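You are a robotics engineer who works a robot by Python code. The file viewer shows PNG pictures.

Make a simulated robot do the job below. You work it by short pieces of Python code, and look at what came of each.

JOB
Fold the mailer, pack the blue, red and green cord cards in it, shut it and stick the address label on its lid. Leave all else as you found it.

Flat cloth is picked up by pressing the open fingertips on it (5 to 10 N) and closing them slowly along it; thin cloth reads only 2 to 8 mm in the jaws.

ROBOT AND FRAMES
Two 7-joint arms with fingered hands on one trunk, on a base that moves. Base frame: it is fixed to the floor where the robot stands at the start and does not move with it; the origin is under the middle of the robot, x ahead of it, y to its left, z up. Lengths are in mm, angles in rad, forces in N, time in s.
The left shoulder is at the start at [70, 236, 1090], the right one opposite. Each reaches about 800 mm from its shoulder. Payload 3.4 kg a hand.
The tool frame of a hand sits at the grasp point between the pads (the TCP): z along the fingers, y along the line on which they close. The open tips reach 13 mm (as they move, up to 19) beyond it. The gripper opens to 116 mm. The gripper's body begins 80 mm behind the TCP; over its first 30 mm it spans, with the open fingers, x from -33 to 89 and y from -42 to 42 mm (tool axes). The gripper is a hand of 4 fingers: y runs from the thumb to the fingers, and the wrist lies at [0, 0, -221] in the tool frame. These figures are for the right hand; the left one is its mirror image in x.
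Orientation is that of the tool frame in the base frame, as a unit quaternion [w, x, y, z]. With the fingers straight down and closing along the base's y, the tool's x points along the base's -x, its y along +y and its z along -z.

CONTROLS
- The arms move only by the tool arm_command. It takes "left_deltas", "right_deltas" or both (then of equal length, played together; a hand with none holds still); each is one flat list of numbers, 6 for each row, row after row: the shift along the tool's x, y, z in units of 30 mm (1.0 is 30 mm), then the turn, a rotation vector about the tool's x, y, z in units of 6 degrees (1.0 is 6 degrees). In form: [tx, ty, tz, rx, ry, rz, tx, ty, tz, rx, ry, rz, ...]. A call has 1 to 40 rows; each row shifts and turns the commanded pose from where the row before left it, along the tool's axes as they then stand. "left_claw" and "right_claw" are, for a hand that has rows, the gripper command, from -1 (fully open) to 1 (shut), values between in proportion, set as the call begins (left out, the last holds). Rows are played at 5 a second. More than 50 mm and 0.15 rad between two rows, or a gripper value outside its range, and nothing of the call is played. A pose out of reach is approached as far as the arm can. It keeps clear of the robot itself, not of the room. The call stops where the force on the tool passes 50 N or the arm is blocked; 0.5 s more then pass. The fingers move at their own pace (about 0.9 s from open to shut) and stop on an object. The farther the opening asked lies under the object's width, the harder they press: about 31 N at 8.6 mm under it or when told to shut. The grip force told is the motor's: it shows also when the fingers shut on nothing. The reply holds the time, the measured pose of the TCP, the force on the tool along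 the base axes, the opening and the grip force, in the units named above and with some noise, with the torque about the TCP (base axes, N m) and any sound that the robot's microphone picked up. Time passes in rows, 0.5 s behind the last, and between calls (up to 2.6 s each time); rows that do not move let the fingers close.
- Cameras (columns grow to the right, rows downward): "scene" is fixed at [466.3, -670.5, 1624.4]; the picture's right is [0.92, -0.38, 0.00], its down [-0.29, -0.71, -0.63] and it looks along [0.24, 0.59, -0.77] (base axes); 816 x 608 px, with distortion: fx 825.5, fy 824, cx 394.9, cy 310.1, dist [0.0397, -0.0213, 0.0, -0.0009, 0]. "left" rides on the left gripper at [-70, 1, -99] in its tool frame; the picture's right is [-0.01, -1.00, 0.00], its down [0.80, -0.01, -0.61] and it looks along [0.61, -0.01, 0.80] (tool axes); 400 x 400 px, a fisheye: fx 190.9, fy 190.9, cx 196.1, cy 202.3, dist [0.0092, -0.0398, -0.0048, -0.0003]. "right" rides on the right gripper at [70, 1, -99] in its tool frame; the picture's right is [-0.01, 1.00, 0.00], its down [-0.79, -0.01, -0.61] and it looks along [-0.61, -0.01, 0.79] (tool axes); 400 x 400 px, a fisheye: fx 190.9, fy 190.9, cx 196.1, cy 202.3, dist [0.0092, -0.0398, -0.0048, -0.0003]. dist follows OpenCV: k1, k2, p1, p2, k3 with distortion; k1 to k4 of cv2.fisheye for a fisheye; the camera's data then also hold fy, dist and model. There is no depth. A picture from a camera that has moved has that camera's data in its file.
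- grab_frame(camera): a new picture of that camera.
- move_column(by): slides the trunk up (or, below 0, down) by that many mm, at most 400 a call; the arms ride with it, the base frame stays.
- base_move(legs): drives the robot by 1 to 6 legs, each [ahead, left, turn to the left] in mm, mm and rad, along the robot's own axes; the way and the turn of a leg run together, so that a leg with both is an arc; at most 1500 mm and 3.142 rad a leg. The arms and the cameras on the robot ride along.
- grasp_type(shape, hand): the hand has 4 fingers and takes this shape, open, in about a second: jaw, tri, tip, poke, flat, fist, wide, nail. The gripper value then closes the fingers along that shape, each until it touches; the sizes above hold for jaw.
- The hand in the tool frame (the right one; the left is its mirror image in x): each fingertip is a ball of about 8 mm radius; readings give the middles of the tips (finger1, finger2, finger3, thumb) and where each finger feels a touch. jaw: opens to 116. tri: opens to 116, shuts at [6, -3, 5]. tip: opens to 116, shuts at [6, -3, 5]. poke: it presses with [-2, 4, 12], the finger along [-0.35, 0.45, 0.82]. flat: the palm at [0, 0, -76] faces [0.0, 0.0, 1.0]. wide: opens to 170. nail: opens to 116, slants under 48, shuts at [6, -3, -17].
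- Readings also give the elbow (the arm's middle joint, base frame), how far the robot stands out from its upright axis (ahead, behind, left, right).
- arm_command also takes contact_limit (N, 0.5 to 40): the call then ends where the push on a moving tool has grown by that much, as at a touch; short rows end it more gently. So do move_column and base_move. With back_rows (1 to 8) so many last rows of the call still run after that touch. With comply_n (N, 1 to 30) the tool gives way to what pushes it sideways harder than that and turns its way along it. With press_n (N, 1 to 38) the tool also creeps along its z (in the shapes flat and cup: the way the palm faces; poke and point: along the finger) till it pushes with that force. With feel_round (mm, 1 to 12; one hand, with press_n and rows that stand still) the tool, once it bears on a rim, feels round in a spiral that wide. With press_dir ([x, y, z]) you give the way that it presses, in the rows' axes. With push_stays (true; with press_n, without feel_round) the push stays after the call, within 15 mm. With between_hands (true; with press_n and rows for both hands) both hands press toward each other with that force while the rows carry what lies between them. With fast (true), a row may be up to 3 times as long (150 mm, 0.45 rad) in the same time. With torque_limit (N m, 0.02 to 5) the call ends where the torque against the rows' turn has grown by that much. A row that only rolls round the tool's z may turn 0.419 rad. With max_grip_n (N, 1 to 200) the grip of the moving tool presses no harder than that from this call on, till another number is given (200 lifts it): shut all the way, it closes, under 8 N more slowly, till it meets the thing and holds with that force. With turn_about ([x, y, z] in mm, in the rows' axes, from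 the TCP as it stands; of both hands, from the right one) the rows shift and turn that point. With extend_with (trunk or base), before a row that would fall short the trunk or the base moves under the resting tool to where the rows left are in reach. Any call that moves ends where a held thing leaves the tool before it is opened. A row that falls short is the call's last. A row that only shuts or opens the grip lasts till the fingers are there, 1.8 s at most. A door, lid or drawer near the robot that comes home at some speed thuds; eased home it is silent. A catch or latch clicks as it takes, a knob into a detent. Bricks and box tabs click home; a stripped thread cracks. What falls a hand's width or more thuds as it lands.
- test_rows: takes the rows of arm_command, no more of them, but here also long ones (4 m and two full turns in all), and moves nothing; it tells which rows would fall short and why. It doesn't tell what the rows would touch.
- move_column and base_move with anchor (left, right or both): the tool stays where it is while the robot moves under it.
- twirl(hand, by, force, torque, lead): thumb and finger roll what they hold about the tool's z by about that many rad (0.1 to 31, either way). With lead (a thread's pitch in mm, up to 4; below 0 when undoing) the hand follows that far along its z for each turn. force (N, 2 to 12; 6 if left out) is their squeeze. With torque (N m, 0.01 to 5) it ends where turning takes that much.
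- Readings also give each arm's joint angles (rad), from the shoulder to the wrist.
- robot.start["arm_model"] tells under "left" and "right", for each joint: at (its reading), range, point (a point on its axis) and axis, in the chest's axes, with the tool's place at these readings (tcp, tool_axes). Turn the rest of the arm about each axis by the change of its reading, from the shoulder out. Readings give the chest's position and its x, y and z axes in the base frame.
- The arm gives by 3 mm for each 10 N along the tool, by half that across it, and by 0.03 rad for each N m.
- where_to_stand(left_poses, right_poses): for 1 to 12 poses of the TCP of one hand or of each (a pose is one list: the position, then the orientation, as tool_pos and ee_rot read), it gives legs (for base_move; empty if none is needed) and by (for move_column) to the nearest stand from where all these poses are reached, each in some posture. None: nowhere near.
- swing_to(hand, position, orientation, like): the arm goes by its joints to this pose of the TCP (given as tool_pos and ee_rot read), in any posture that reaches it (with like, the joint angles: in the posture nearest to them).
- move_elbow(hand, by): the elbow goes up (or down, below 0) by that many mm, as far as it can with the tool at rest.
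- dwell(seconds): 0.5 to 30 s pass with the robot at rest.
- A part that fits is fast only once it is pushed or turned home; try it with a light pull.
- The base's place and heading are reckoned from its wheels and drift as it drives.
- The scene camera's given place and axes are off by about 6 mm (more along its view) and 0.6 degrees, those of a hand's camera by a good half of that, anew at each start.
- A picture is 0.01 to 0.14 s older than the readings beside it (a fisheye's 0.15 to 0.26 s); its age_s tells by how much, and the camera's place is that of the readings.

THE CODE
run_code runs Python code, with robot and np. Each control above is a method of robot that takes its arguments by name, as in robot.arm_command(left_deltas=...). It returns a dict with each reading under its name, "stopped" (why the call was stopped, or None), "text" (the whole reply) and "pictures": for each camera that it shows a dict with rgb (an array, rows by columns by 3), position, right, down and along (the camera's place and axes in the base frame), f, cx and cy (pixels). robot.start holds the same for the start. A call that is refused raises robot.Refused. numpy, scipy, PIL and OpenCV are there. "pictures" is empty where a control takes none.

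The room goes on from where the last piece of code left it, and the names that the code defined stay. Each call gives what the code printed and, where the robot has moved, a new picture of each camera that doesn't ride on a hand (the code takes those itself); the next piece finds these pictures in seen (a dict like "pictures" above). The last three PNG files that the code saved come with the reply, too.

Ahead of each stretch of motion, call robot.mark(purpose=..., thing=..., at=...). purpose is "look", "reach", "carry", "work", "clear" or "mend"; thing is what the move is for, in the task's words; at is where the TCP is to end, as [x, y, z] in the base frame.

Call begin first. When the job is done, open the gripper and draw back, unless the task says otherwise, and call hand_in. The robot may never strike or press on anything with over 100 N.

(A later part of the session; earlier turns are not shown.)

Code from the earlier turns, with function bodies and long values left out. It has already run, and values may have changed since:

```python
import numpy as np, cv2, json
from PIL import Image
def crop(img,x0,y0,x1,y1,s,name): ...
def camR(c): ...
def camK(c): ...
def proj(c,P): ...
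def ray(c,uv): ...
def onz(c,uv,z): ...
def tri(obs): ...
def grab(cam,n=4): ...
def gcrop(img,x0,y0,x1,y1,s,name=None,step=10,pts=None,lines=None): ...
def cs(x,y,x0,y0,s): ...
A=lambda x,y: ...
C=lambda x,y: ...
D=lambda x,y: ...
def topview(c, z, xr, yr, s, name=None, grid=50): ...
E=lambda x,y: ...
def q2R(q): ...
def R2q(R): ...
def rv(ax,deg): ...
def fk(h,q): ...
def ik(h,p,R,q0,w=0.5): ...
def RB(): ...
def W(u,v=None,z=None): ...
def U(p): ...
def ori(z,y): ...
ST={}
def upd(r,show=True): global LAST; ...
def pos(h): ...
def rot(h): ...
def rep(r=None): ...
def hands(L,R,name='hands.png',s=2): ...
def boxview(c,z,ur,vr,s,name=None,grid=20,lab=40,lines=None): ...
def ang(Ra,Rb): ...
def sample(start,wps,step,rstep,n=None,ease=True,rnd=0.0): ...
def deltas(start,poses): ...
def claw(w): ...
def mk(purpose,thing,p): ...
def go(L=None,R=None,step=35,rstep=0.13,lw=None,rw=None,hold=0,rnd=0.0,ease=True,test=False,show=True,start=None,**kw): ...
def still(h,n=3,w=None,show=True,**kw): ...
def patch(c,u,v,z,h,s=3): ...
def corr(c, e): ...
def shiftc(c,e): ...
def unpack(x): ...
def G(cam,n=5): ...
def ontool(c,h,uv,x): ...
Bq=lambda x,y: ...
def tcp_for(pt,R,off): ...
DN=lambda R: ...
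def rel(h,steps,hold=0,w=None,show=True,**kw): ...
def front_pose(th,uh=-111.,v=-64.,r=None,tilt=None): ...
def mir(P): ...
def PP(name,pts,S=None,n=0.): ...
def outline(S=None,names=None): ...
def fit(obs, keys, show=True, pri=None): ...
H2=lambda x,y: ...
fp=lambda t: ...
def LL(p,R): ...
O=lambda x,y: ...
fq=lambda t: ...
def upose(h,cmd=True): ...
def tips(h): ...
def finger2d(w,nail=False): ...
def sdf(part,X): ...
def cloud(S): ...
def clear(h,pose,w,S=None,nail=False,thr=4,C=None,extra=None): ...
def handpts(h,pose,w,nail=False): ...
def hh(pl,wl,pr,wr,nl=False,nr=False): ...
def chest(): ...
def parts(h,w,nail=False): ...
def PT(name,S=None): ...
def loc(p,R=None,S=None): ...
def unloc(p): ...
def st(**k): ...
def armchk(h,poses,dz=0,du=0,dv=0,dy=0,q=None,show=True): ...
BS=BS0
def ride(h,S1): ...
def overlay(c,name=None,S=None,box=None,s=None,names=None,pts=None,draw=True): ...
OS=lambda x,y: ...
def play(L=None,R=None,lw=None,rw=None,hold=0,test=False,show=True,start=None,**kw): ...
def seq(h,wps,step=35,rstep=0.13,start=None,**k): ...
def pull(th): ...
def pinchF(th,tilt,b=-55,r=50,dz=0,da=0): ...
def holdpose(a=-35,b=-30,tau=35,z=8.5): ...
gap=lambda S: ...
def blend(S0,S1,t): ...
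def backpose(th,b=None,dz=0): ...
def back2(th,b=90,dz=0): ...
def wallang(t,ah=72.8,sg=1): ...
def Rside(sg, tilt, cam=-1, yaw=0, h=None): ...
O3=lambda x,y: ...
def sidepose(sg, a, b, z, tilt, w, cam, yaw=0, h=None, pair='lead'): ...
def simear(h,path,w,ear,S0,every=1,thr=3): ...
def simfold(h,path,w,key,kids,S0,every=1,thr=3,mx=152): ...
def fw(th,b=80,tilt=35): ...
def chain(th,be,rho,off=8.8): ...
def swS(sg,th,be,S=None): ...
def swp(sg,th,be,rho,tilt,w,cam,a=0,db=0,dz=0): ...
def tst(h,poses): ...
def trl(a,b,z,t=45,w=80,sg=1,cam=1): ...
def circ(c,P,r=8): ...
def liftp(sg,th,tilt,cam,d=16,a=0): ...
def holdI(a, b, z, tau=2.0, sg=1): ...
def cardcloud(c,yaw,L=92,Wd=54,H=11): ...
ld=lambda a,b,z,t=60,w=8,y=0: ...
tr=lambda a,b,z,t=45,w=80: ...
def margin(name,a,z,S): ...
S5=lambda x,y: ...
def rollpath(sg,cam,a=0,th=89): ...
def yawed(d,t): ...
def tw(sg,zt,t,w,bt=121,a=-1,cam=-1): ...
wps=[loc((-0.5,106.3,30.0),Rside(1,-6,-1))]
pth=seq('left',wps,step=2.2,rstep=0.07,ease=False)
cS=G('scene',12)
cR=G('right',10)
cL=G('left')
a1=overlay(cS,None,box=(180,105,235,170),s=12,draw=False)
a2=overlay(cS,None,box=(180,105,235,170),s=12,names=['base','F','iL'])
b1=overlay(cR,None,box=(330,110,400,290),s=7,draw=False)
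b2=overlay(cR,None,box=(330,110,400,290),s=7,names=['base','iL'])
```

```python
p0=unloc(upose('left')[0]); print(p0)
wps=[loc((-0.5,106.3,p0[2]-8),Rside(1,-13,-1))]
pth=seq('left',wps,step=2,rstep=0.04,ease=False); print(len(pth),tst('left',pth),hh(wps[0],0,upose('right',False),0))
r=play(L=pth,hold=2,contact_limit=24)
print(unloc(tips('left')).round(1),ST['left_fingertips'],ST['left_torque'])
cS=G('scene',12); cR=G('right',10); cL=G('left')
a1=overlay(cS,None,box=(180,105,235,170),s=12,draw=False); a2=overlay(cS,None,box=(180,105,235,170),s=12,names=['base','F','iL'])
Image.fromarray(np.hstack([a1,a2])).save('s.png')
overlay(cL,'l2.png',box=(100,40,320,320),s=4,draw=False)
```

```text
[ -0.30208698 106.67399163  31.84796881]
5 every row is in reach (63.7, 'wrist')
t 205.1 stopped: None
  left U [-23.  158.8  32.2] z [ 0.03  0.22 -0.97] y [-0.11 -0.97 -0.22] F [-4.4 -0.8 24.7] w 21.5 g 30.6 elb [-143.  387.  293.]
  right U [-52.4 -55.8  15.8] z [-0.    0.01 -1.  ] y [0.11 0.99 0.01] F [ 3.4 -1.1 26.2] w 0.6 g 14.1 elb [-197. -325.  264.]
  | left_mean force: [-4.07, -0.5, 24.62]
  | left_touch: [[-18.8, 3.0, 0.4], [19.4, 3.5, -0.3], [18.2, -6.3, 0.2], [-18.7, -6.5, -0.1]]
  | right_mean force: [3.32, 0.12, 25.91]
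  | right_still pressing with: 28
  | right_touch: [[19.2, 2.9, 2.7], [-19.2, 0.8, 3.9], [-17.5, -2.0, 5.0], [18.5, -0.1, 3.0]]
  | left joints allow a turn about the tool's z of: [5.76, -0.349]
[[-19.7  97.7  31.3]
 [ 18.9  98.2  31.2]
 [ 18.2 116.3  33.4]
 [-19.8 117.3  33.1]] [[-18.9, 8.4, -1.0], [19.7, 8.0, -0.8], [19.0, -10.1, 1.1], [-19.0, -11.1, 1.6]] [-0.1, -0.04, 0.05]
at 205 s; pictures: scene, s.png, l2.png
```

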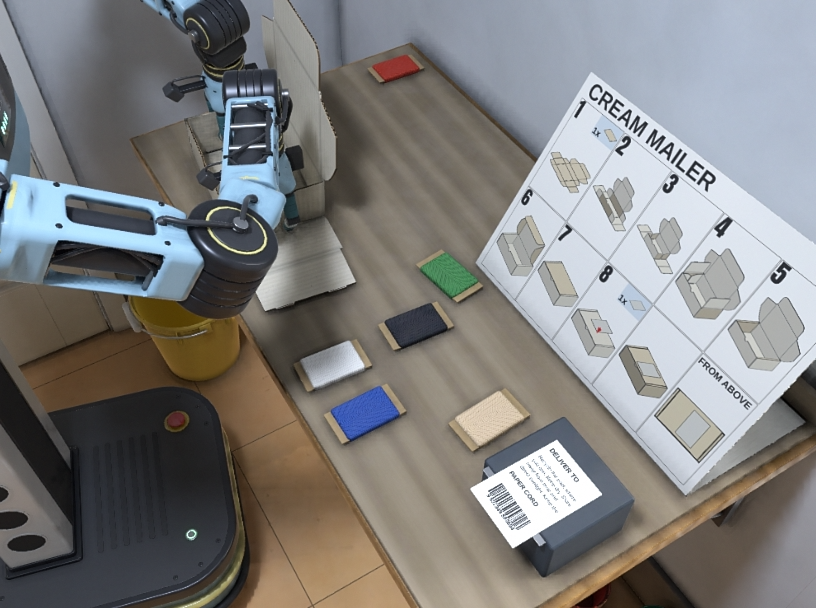

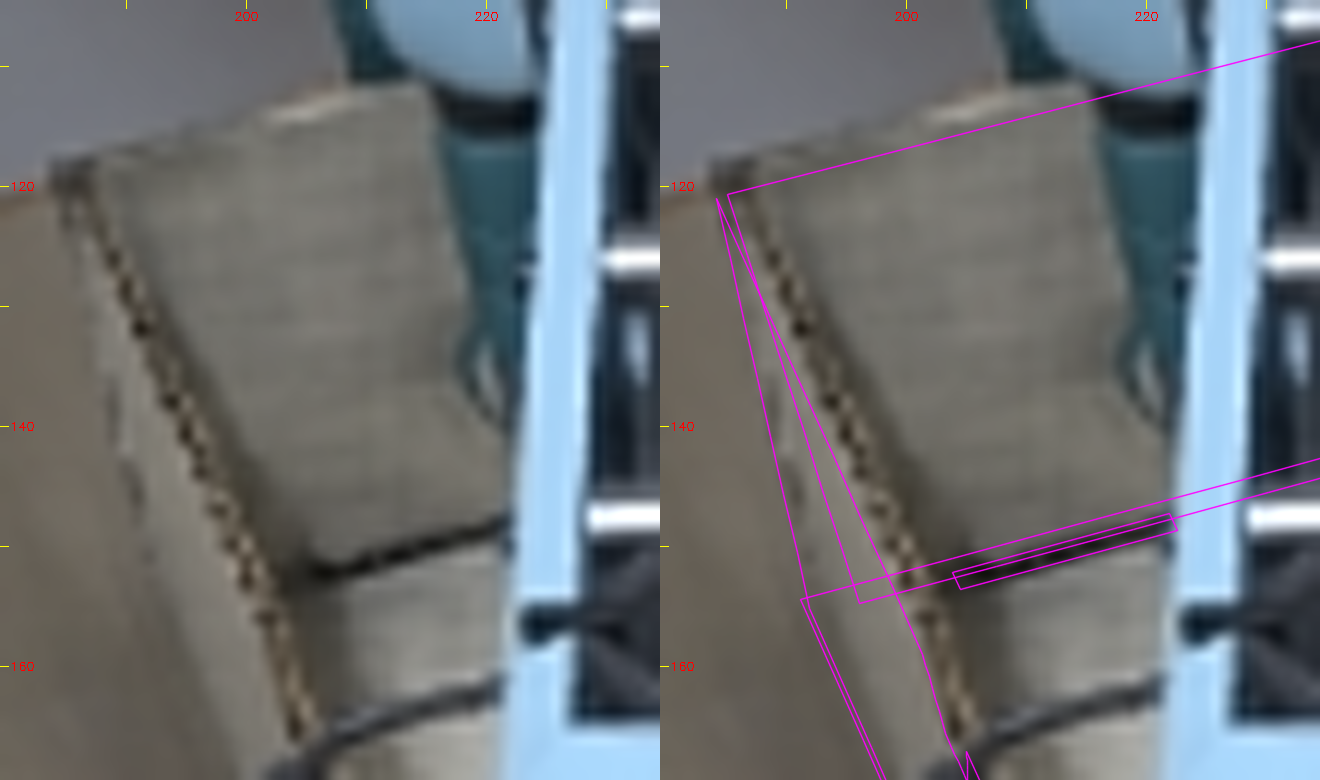

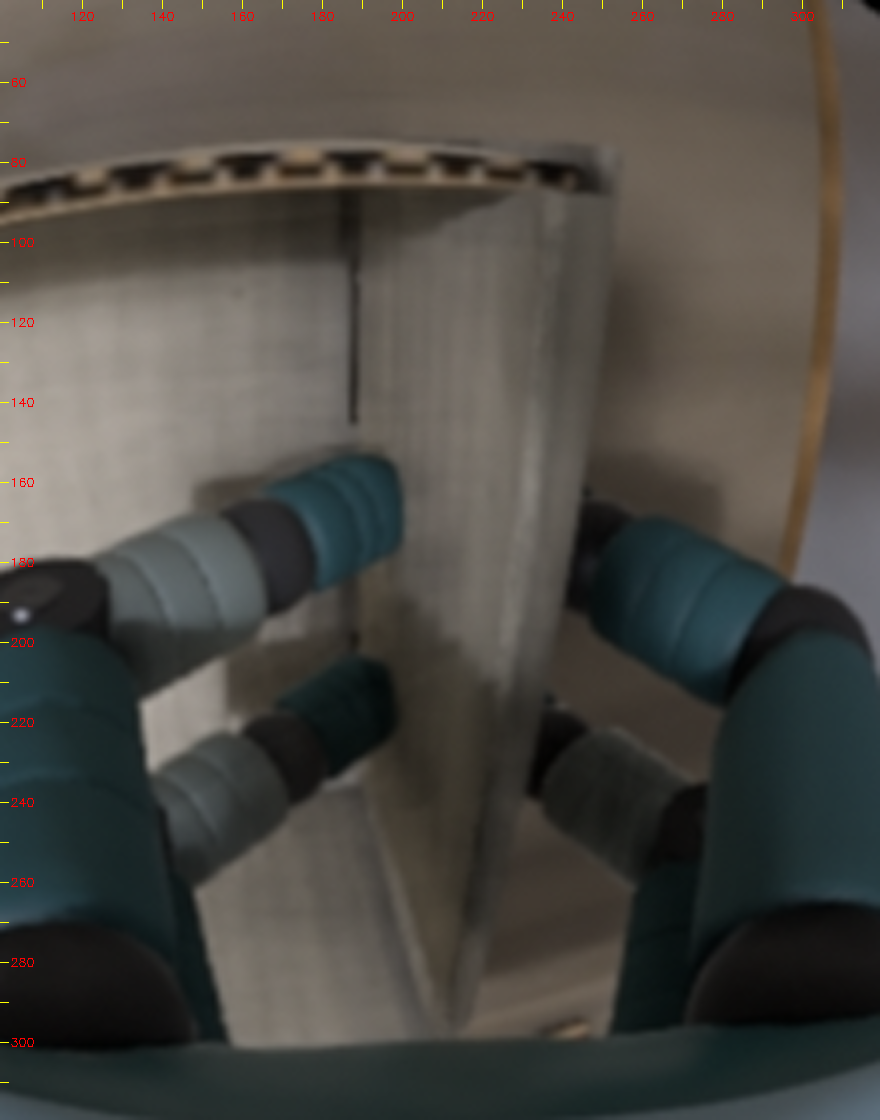

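```python
print(LAST['text'])
cL=G('left',16); cR=G('right',12)
def enh(c,lo=None,hi=None):
    d=dict(c); im=c['rgb'].astype(float); lo=lo if lo is not None else np.percentile(im,2); hi=hi or np.percentile(im,98)
    d['rgb']=np.clip((im-lo)/(hi-lo)*255,0,255).astype(np.uint8); return d
cE=enh(cL,20,170)
a1=overlay(cE,None,box=(170,66,270,166),s=7,draw=False); a2=overlay(cE,None,box=(170,66,270,166),s=7,names=['base','iL','sL','oL'],S=st(oL=90,sL=90,iL=90,u=BS['u']+2))
Image.fromarray(np.hstack([a1,a2])).save('l.png')
b1=overlay(enh(cR,10,170),None,box=(330,110,400,290),s=7,draw=False); b2=overlay(enh(cR,10,170),None,box=(330,110,400,290),s=7,names=['base','iL'],S=st(oL=90,sL=90,iL=90,u=BS['u']+2))
Image.fromarray(np.hstack([b1,b2])).save('r.png')
```

```text
time_s: 205.1
left_tool_pos: [632.6, 423.4, 795.5]
left_ee_rot: [-0.113, 0.994, 0.01, -0.001]
left_wrist_force: [-4.2, -1.4, 24.7]
left_mean force: [-4.07, -0.5, 24.62]
left_torque: [-0.1, -0.04, 0.05]
left_width: 21.5
left_finger_force: 30.6
left_shape: jaw
left_fingertips: [[-18.9, 8.4, -1.0], [19.7, 8.0, -0.8], [19.0, -10.1, 1.1], [-19.0, -11.1, 1.6]]
left_touch: [[-18.8, 3.0, 0.4], [19.4, 3.5, -0.3], [18.2, -6.3, 0.2], [-18.7, -6.5, -0.1]]
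left_joint angles: [0.745, 1.056, -1.192, 2.114, -2.176, 1.667, 2.716]
left_elbow: [482.5, 633.6, 1056.5]
right_tool_pos: [632.4, 206.8, 779.1]
right_ee_rot: [-0.001, -0.011, 1.0, 0.003]
right_wrist_force: [3.5, -0.6, 26.2]
right_mean force: [3.32, 0.12, 25.91]
right_still pressing with: 28
right_torque: [0.01, 0.26, 0.01]
right_width: 0.6
right_finger_force: 14.1
right_shape: jaw
right_fingertips: [[18.3, 6.9, 2.7], [-19.3, 5.9, 4.5], [-19.4, -7.3, 4.4], [17.7, -4.8, 2.8]]
right_touch: [[19.2, 2.9, 2.7], [-19.2, 0.8, 3.9], [-17.5, -2.0, 5.0], [18.5, -0.1, 3.0]]
right_joint angles: [1.035, 0.117, -1.513, 1.513, 1.045, -1.525, -0.319]
right_elbow: [525.5, -79.7, 1027.8]
left joints allow a turn about the tool's z of: [5.76, -0.349]
trunk travel left (down, up): [-672.0, 268.0]
robot x, y, heading: [244.6, 197.5, -0.121]
stands out: [425.0, 263.0, 530.0, 303.0]
chest position: [242.9, 196.9, 1166.2]
chest axes: [[0.9931, -0.1171, 0.0024], [0.1171, 0.9931, 0.0011], [-0.0025, -0.0008, 1.0]]
at 205 s; pictures: l.png, r.png
```

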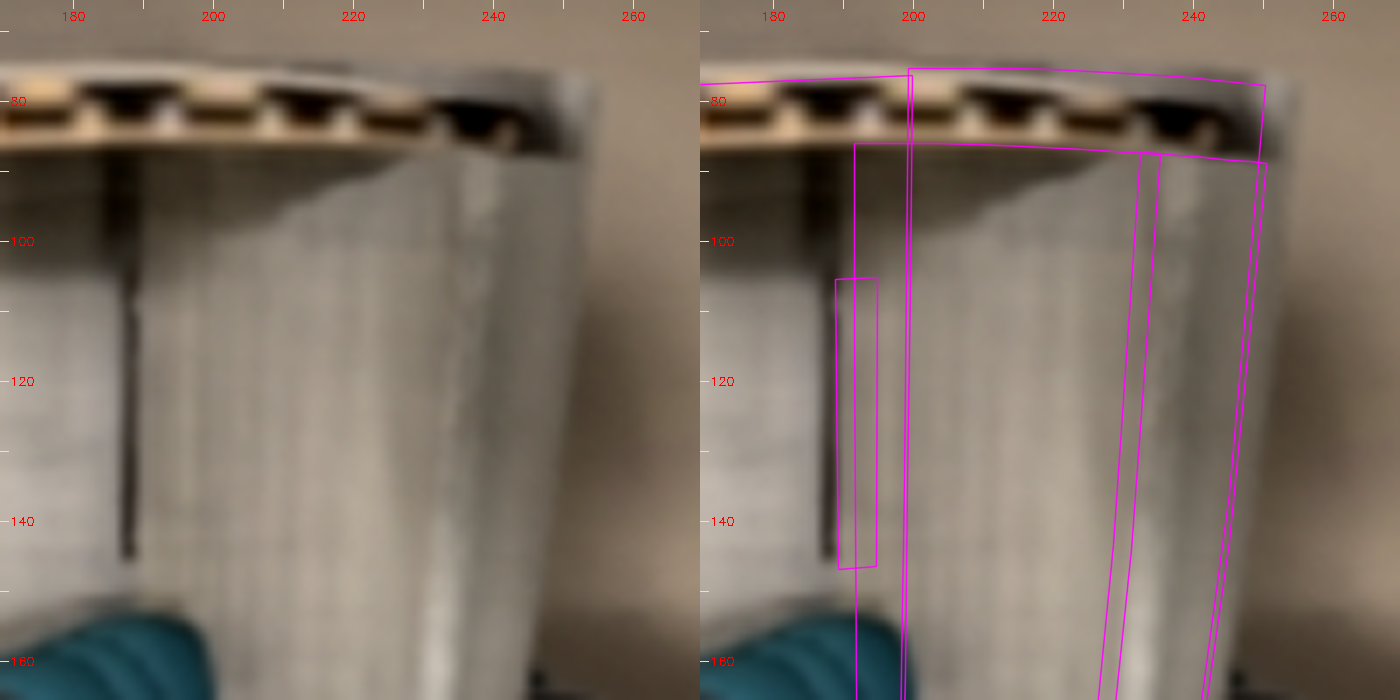

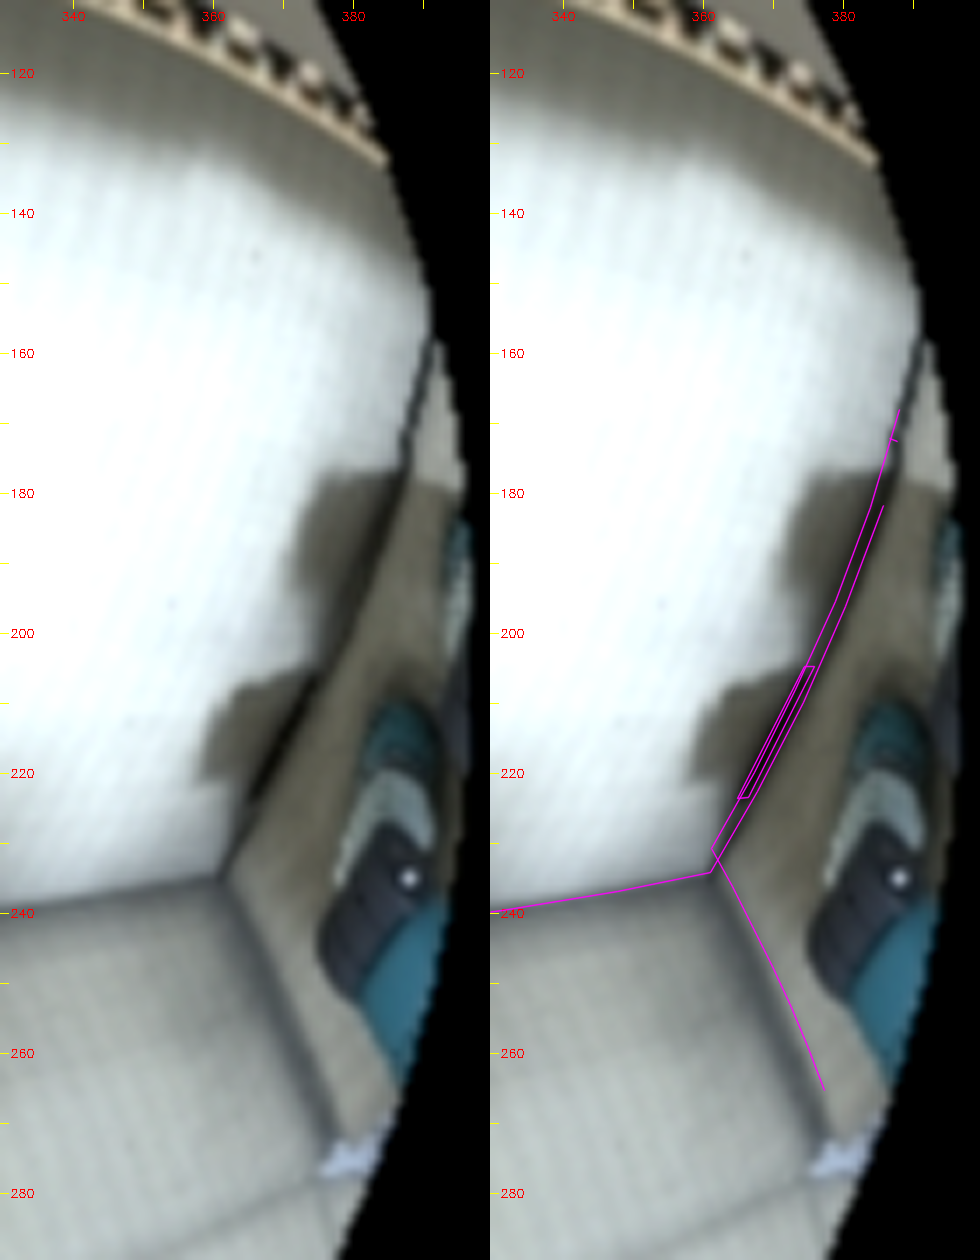

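```python
ims=[overlay(enh(cL,20,140),None,box=(180,220,240,305),s=8,draw=False)]
for sL in (90,62):
    ims.append(overlay(enh(cL,20,140),None,box=(180,220,240,305),s=8,names=['base','iL','sL','oL'],S=st(oL=90,sL=sL,iL=181-sL,u=BS['u']+2)))
Image.fromarray(np.hstack(ims)).save('l.png')
print(unloc(U(cL['position'])),unloc(U(cR['position'])))
print(np.round(finger2d(0),1),np.round(finger2d(8),1),np.round(finger2d(58),1),np.round(finger2d(116),1),np.round(finger2d(0,True),1))
```

```text
[-70.64328388  79.0005732  126.76183959] [ -69.43800251 -108.15172778  115.64264342]
[[ 27.  -77. ]
 [ 36.1 -32.6]
 [ 19.1 -10.9]
 [  8.    5. ]] [[ 27.  -77. ]
 [ 39.1 -33.4]
 [ 22.6 -11.3]
 [ 12.    5. ]] [[ 27.  -77. ]
 [ 52.3 -39.4]
 [ 43.4 -13.3]
 [ 37.    5. ]] [[ 27.  -77. ]
 [ 53.2 -40. ]
 [ 62.6 -14.1]
 [ 66.    5. ]] [[ 27.  -77. ]
 [ 48.6 -37.2]
 [ 21.7 -30.7]
 [  8.  -17. ]]
at 205 s; pictures: l.png
```

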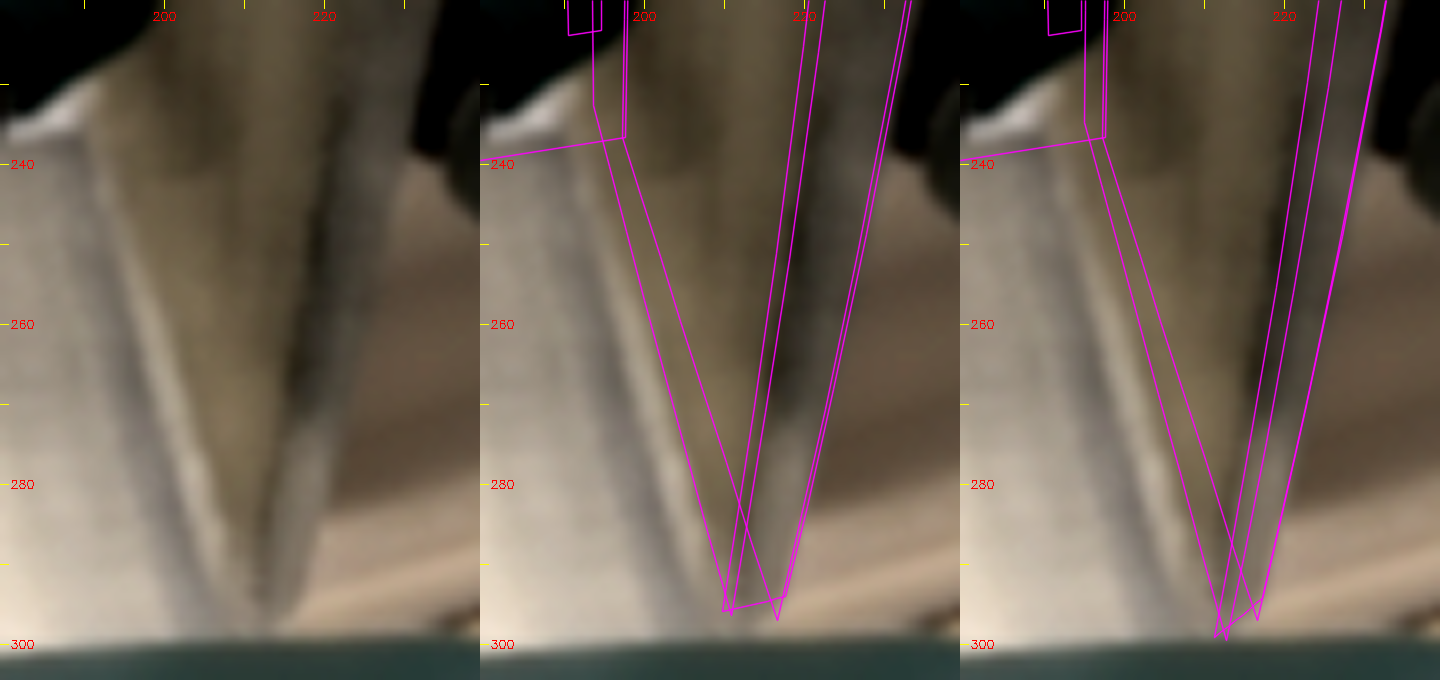

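```python
r=rel('left',[(0,0,-1.0)]*2+[(0,0,-1.5)]*4,hold=1,max_grip_n=12,contact_limit=20)
print(unloc(tips('left')).round(1),ST['left_fingertips'],ST['left_torque'])
cS=G('scene',12); cL=G('left',12)
a1=overlay(cS,None,box=(180,105,235,170),s=12,draw=False); a2=overlay(cS,None,box=(180,105,235,170),s=12,names=['base','F','iL'])
Image.fromarray(np.hstack([a1,a2])).save('s.png')
cE=enh(cL,20,170)
a1=overlay(cE,None,box=(170,66,270,166),s=7,draw=False); a2=overlay(cE,None,box=(170,66,270,166),s=7,names=['base','iL','sL','oL'],S=st(oL=90,sL=90,iL=90,u=BS['u']+2))
Image.fromarray(np.hstack([a1,a2])).save('l.png')
```

```text
t 206.8 stopped: None
  left U [-21.8 157.4  23.3] z [ 0.03  0.22 -0.97] y [-0.12 -0.97 -0.23] F [-1.9 -4.8 16.3] w 22.3 g 12.3 elb [-144.  385.  290.]
  right U [-52.3 -55.5  15.5] z [ 0.    0.01 -1.  ] y [0.11 0.99 0.01] F [ 1.5 -0.8 27.9] w 0.6 g 14.1 elb [-197. -325.  264.]
  | left_touch: [[-19.6, 2.1, -0.5], [18.5, 3.0, 0.8], [18.6, -7.7, -0.8], [-19.1, -7.6, 0.4]]
  | right_still pressing with: 28
  | right_touch: [[18.9, 3.3, 2.8], [-19.1, 0.4, 5.0], [-18.2, -2.5, 3.8], [19.5, -0.1, 2.5]]
  | left joints allow a turn about the tool's z of: [5.76, -0.349]
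[[-18.4  96.6  22.3]
 [ 20.2  96.9  22.3]
 [ 19.4 117.1  24.2]
 [-18.7 118.1  24.3]] [[-18.9, 8.4, -1.0], [19.7, 8.0, -0.8], [18.9, -12.1, 2.0], [-19.2, -13.0, 1.9]] [0.0, -0.02, 0.06]
at 207 s; pictures: scene, s.png, l.png
```

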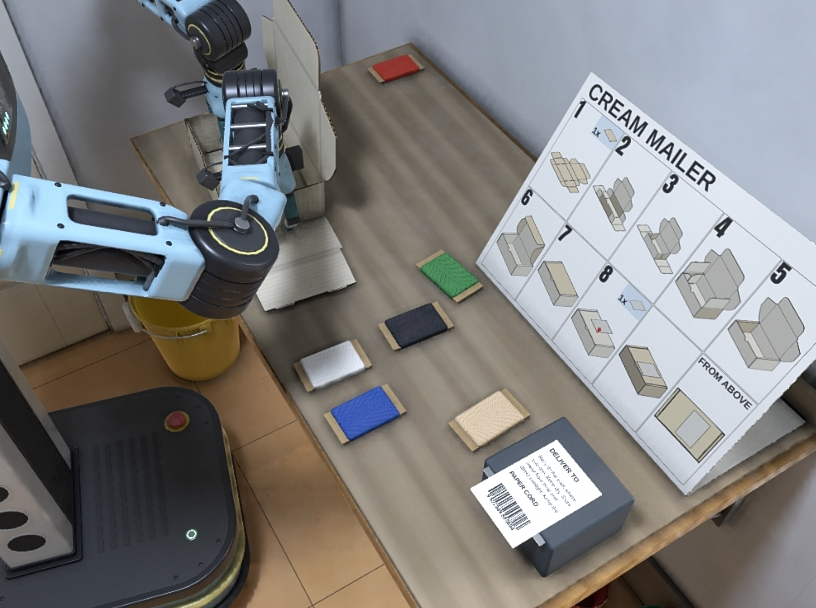

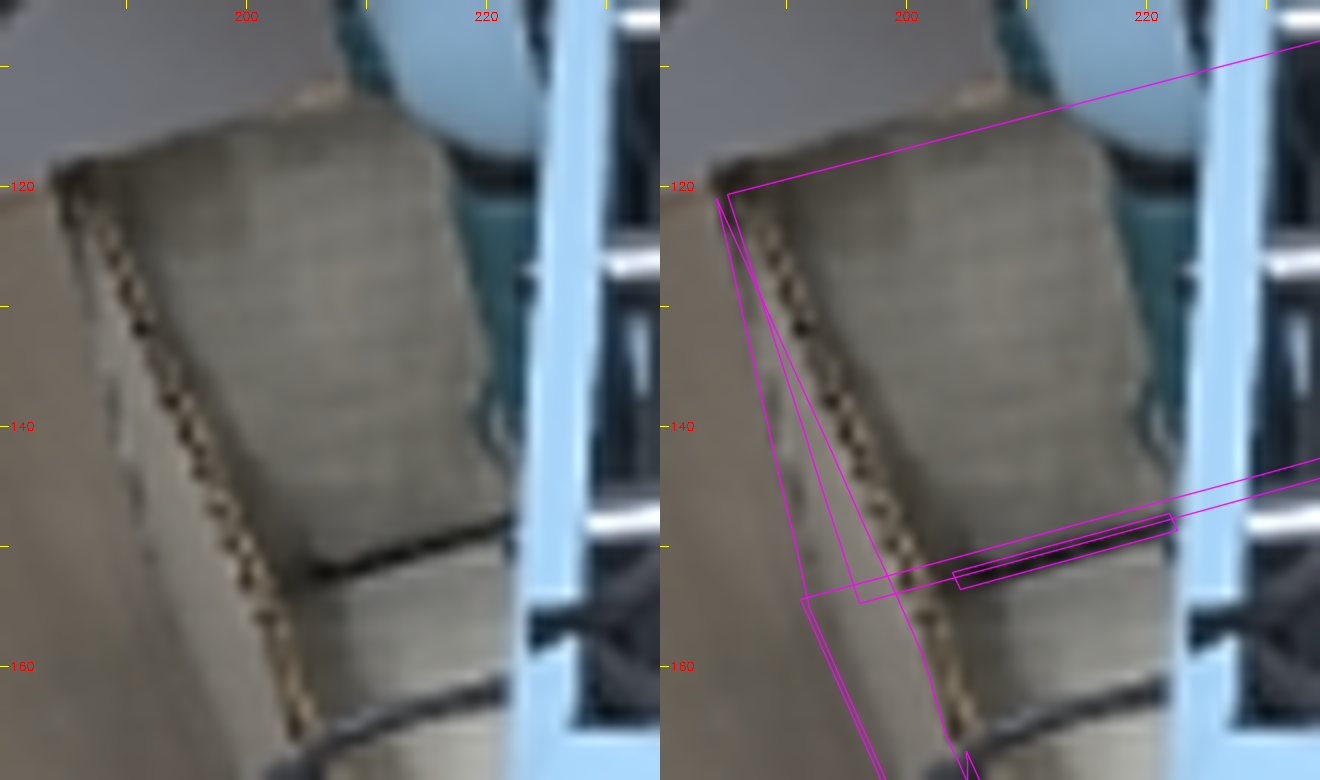

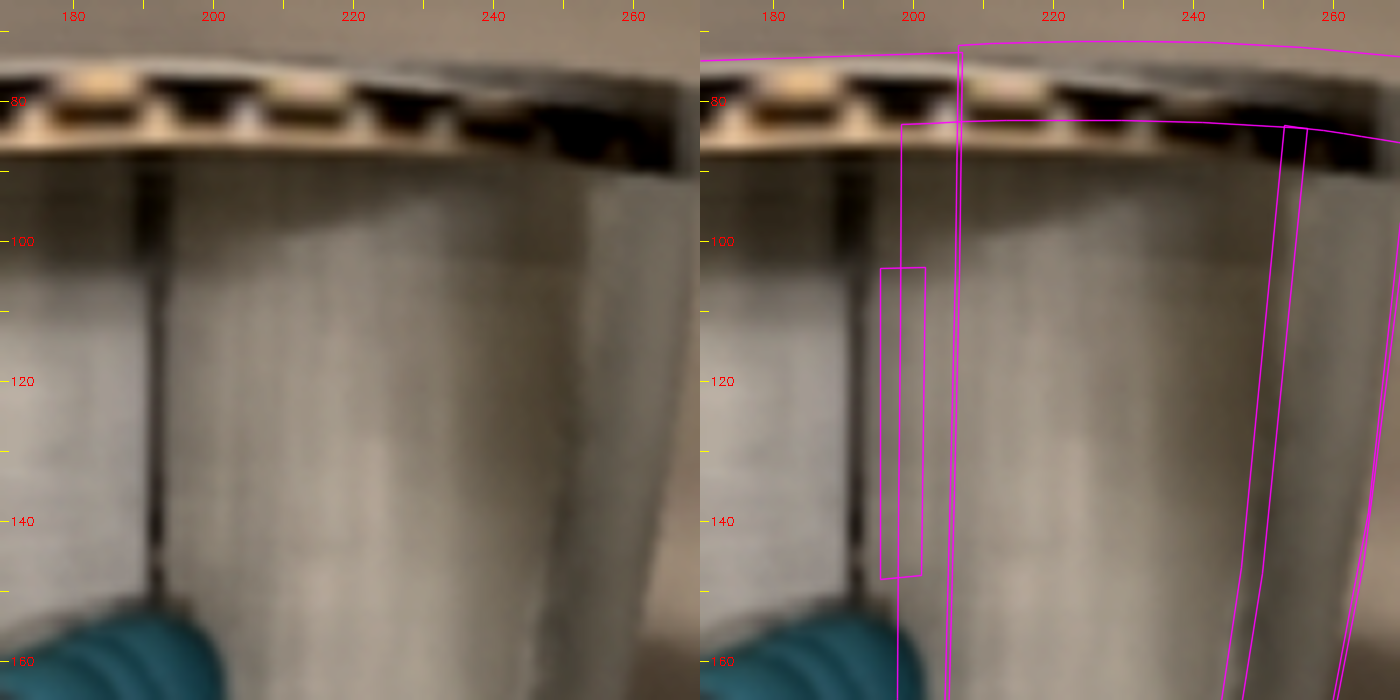

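```python
print(unloc(upose('left')[0]),unloc(upose('left',False)[0]))
wps=[loc((0,102.0,27),Rside(1,-4,-1))]
pth=seq('left',wps,step=4,rstep=0.08,ease=False); print(len(pth))
mk('work','left inner wall: check that its tabs hold',wps[-1][0])
r=play(L=pth,lw=20,hold=1,max_grip_n=200)
print(unloc(tips('left')).round(1),ST['left_fingertips'],ST['left_torque'])
cS=G('scene',12); cL=G('left',12)
a1=overlay(cS,None,box=(180,105,235,170),s=12,draw=False); a2=overlay(cS,None,box=(180,105,235,170),s=12,names=['base','F','iL'])
Image.fromarray(np.hstack([a1,a2])).save('s.png')
overlay(enh(cL,20,190),'l2.png',box=(100,40,320,320),s=4,draw=False)
```

```text
[  0.69666201 106.25910565  18.36999623] [  0.49152138 104.93450057  23.3       ]
3
t 208.1 stopped: None
  left U [-23.4 156.9  24.1] z [-0.    0.07 -1.  ] y [-0.12 -0.99 -0.07] F [1.1 2.4 0.5] w 20.6 g 6.8 elb [-159.  408.  305.]
  right U [-51.4 -53.6  15.5] z [-0.01  0.   -1.  ] y [0.11 0.99 0.  ] F [-0.4 -0.9 28.3] w 0.7 g 13.9 elb [-197. -325.  264.]
  | left_touch: [[-18.2, 4.3, 2.3], [19.4, 4.2, 1.6], [17.9, -7.1, 1.7], [-19.5, -7.4, 1.9]]
  | right_still pressing with: 28
  | right_touch: [[19.0, 3.3, 2.7], [-19.1, 1.2, 4.0], [-18.6, -1.9, 4.9], [18.7, 0.0, 2.2]]
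  | left joints allow a turn about the tool's z of: [5.76, -0.349]
[[-20.1  93.3  22.5]
 [ 18.4  93.4  22. ]
 [ 17.5 117.1  22.4]
 [-19.9 119.2  23. ]] [[-19.1, 11.0, 1.0], [19.4, 11.0, 1.2], [18.6, -12.7, 2.4], [-18.8, -14.8, 2.3]] [0.02, 0.01, 0.05]
at 208 s; pictures: scene, s.png, l2.png
```

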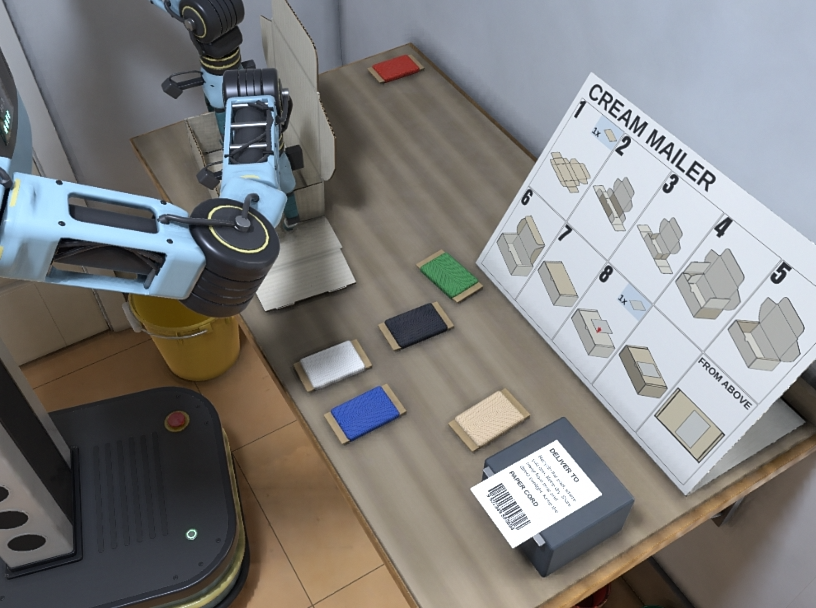

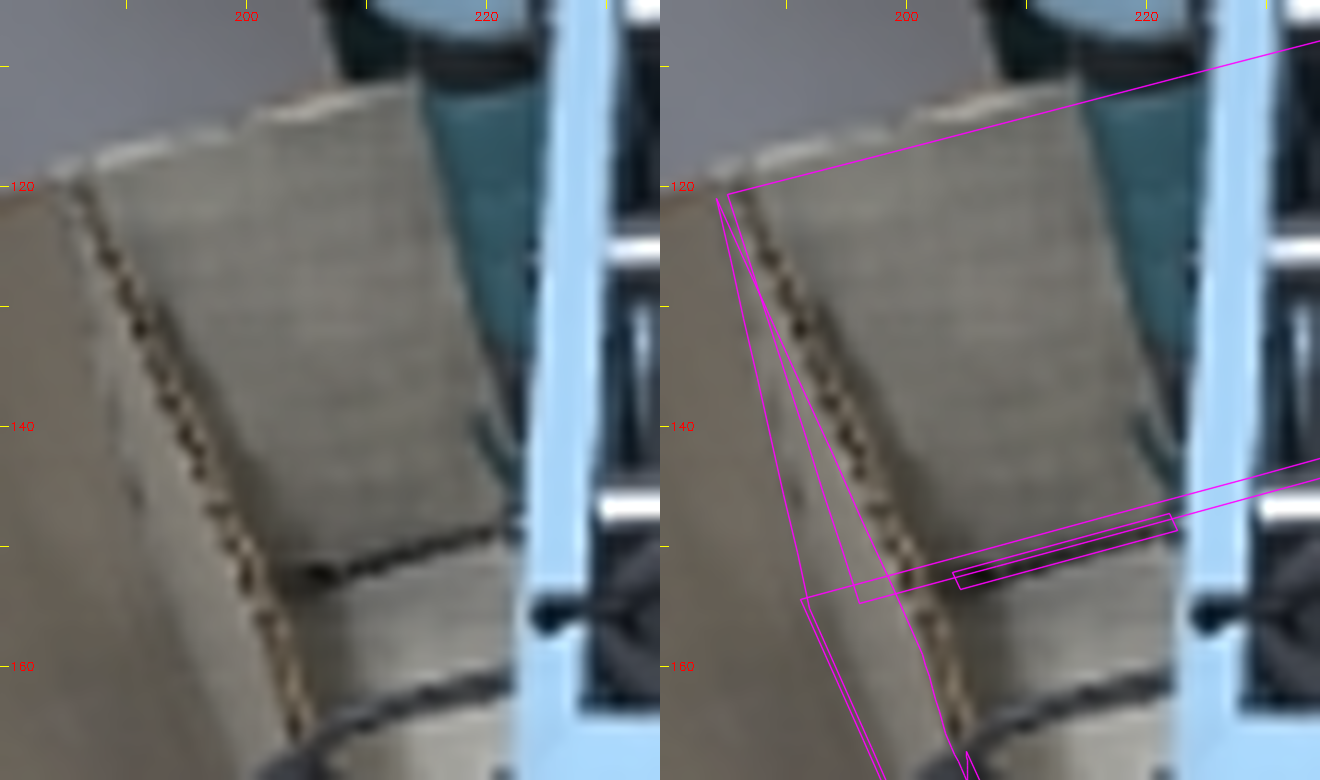

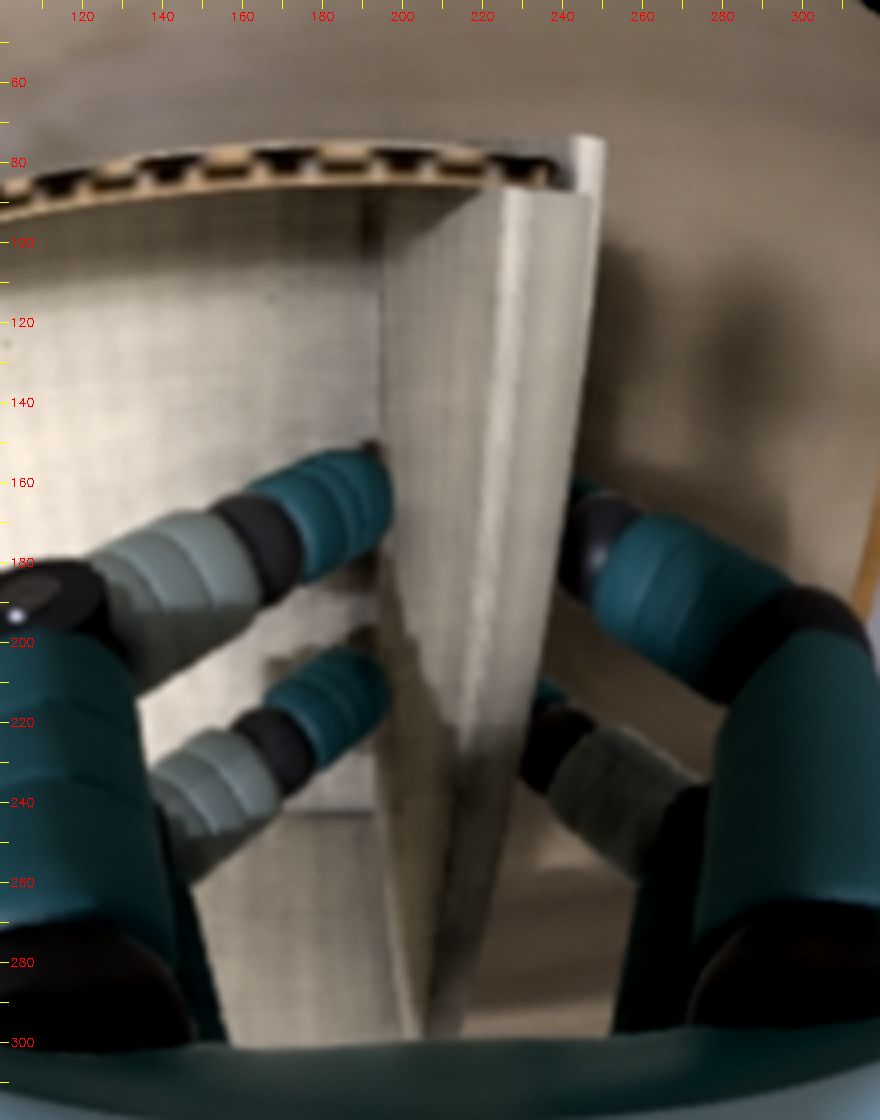

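```python
r=play(L=[loc((0,102.0,26),Rside(1,-4,-1))],lw=31,hold=1)
print(unloc(tips('left')).round(1),ST['left_fingertips'],ST['left_torque'])
cS=G('scene',12); cL=G('left',12)
a1=overlay(cS,None,box=(180,105,235,170),s=12,draw=False); a2=overlay(cS,None,box=(180,105,235,170),s=12,names=['base','F','iL'])
Image.fromarray(np.hstack([a1,a2])).save('s.png')
overlay(enh(cL,20,190),'l2.png',box=(100,40,320,320),s=4,draw=False)
```

```text
t 209.4 stopped: None
  left U [-23.1 153.9  26. ] z [ 0.01  0.07 -1.  ] y [-0.11 -0.99 -0.07] F [ 0.1 -0.1  0.1] w 31.6 g 0.0 elb [-157.  406.  302.]
  right U [-51.4 -53.7  15.4] z [-0.  0. -1.] y [0.11 0.99 0.  ] F [-0.1 -0.7 28.5] w 0.7 g 14.1 elb [-197. -325.  264.]
  | left_touch: [-, [19.2, 16.1, 7.0], -, -]
  | right_still pressing with: 28
  | right_touch: [[18.9, 2.4, 2.9], [-19.9, 0.7, 3.7], [-19.2, -2.8, 4.2], [19.5, -0.7, 3.0]]
  | left joints allow a turn about the tool's z of: [5.76, -0.349]
[[-18.6  78.1  20.5]
 [ 18.8  78.8  19.6]
 [ 19.1 124.2  23.8]
 [-19.  124.2  23.4]] [[-18.3, 23.5, 3.8], [19.1, 22.9, 4.9], [19.5, -22.7, 3.9], [-18.6, -22.7, 4.1]] [0.01, -0.03, -0.02]
at 210 s; pictures: scene, s.png, l2.png
```

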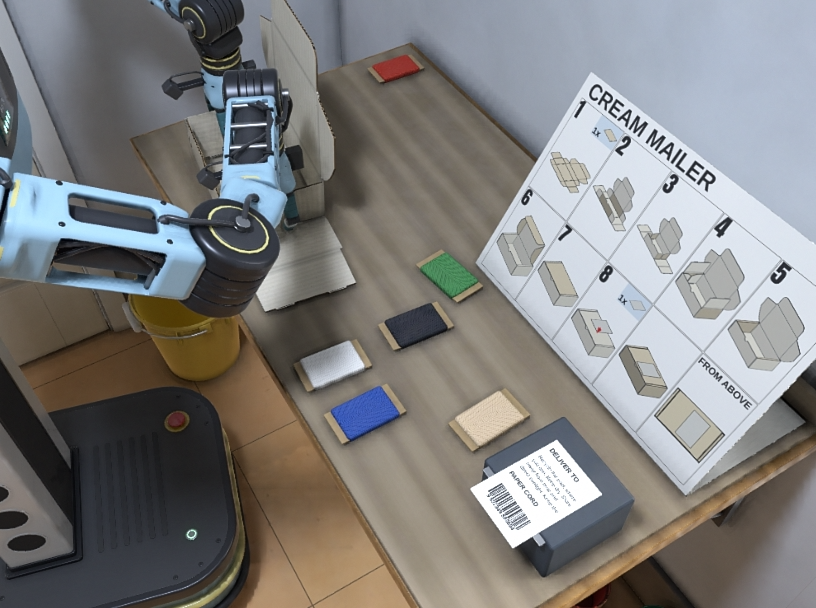

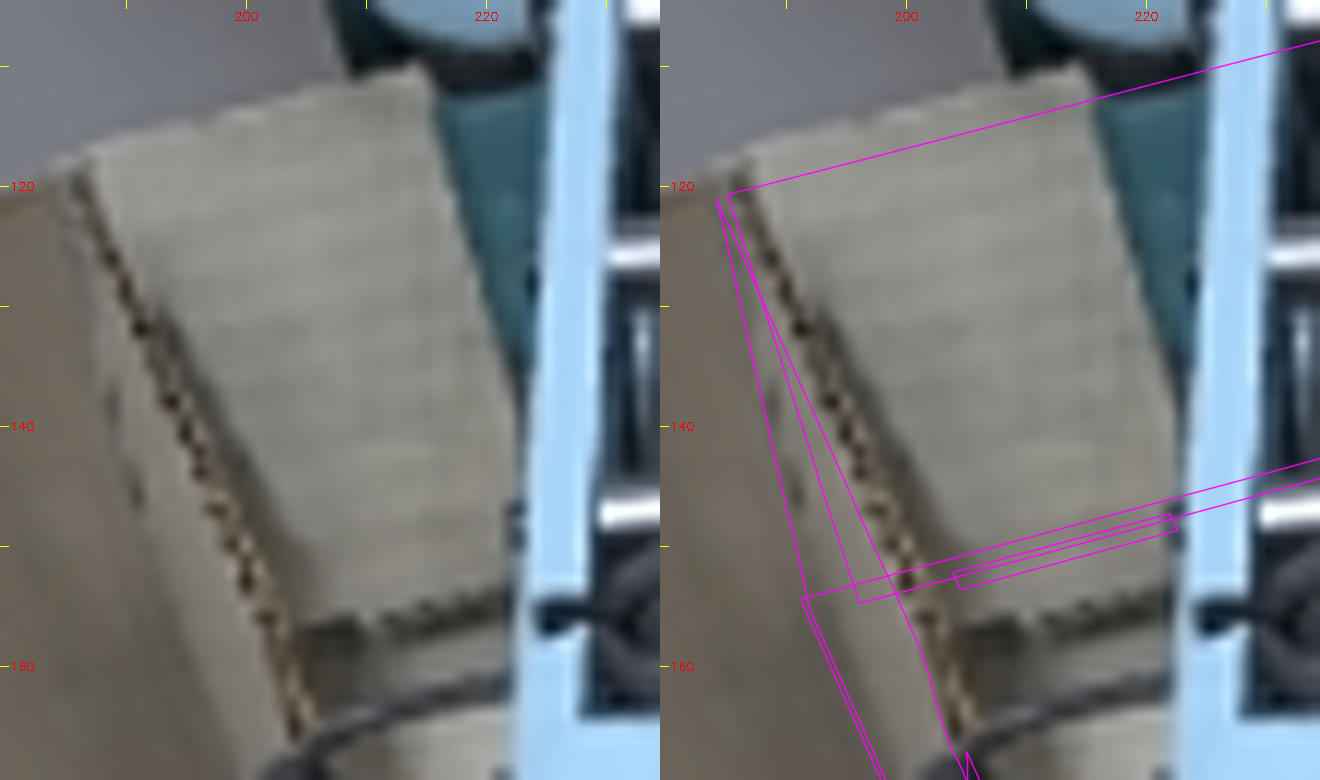

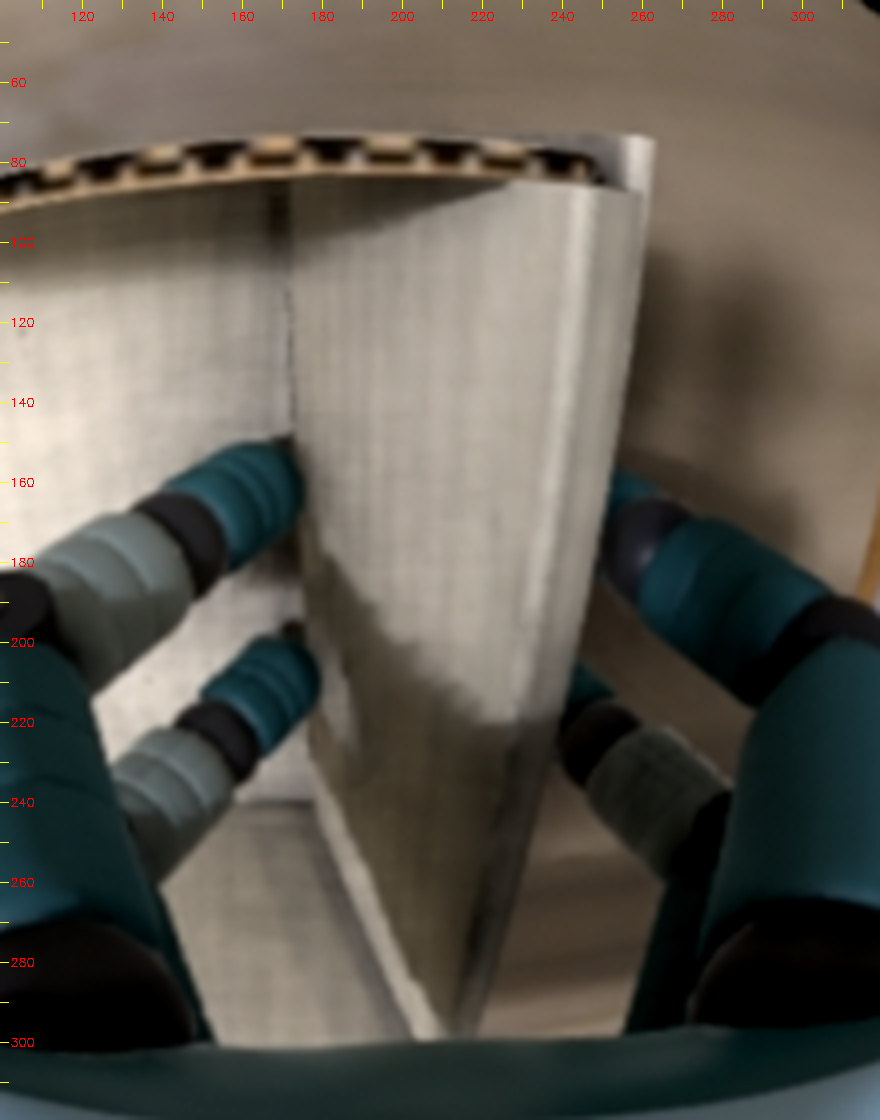

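```python
BS.update(u=BS['u']+1.0,oL=90,sL=58,iL=103,B=86.5,F=91)
def pit(sg,a,b,z,ph,roll=0,cam=-1,yaw=0): return loc((a,sg*b,z),rv((0,1,0),-ph)@Rside(sg,roll,cam,yaw))
C0=cloud(BS)
for ph,z in((38,36),(42,36),(42,30),(42,26),(46,32)):
    P=pit(1,24,103,z,ph); print(ph,z,clear('left',P,31,C=C0,thr=8)[:9],hh(P,31,upose('right',False),0))
wps=[pit(1,24,103,42,42),pit(1,24,106.5,24,42)]
pth=seq('left',wps,step=10,rstep=0.12); print(tst('left',pth)); armchk('left',wps)
for P in pth: print(unloc(P[0]).round(),clear('left',P,31,C=C0,thr=5)[:5])
```

```text
38 36 [(-1.3, 'iL', 'f1d'), (3.4, 'iL', 'body'), (3.4, 'sL', 'body'), (6.1, 'iL', 'f2d'), (6.8, 'oL', 'body'), (7.1, 'oL', 'f3d'), (7.2, 'oL', 'thd')] (108.6, 'f1p')
42 36 [(-1.5, 'iL', 'f1d'), (-0.7, 'iL', 'body'), (-0.7, 'sL', 'body'), (1.7, 'oL', 'body'), (6.6, 'eFL', 'body'), (6.6, 'iL', 'f2d'), (7.2, 'oL', 'f3d'), (7.2, 'oL', 'thd')] (108.4, 'f1p')
42 30 [(-4.8, 'iL', 'body'), (-4.8, 'sL', 'body'), (-3.6, 'iL', 'f1d'), (-3.0, 'oL', 'body'), (0.6, 'eFL', 'body'), (4.5, 'iL', 'f2d'), (4.9, 'base', 'f1d'), (7.0, 'table', 'f1d'), (7.0, 'table', 'thd')] (108.5, 'f1p')
42 26 [(-7.8, 'iL', 'body'), (-7.8, 'sL', 'body'), (-6.0, 'oL', 'body'), (-5.0, 'iL', 'f1d'), (-2.5, 'eFL', 'body'), (1.0, 'base', 'f1d'), (3.1, 'table', 'f1d'), (3.1, 'table', 'thd'), (3.2, 'iL', 'f2d')] (108.7, 'f1p')
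46 32 [(-7.1, 'iL', 'body'), (-7.1, 'sL', 'body'), (-5.6, 'oL', 'body'), (-3.1, 'iL', 'f1d'), (-1.9, 'eFL', 'body'), (5.6, 'iL', 'f2d'), (6.1, 'base', 'f1d'), (7.1, 'oL', 'thd'), (7.3, 'oL', 'f3d')] (108.4, 'f1p')
left hand would fall short: row 6, 7, 9 (row 6: joint 5, 7 at its end (1 is at the shoulder); short by 2.0 mm and 0.087 rad; another posture of the arm reaches the last pose; with extend_with the robot looks for a place from which
  e 27.2 [ 0.36  1.36 -1.06  2.41 -2.86  1.13  3.  ] elb [-206.  446.  330.] wr [-116.  172.  231.]
  e 31.8 [ 0.39  1.35 -1.12  2.35 -2.86  1.09  3.  ] elb [-204.  444.  327.] wr [-110.  176.  217.]
[  1. 101.  27.] [(-0.4, 'iL', 'f1d'), (0.3, 'iL', 'f2d')]
[  5. 102.  30.] [(-0.5, 'iL', 'f1d'), (2.0, 'iL', 'f2d')]
[  9. 102.  32.] [(-0.4, 'iL', 'f1d'), (3.5, 'iL', 'f2d')]
[ 13. 102.  35.] [(-0.5, 'iL', 'f1d'), (4.9, 'iL', 'f2d')]
[ 17. 102.  38.] [(-0.2, 'iL', 'f1d')]
[ 21. 103.  40.] [(0.0, 'iL', 'f1d')]
[ 24. 104.  39.] [(-1.5, 'iL', 'f1d'), (1.2, 'iL', 'body'), (1.2, 'sL', 'body'), (4.3, 'oL', 'body')]
[ 24. 106.  29.] [(-6.2, 'iL', 'f1d'), (-5.6, 'iL', 'body'), (-5.6, 'sL', 'body'), (-3.8, 'oL', 'body'), (-0.5, 'eFL', 'body')]
[ 24. 107.  24.] [(-9.2, 'iL', 'body'), (-9.2, 'sL', 'body'), (-8.8, 'iL', 'f1d'), (-7.5, 'oL', 'body'), (-3.9, 'eFL', 'body')]
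at 210 s; pictures: scene
```

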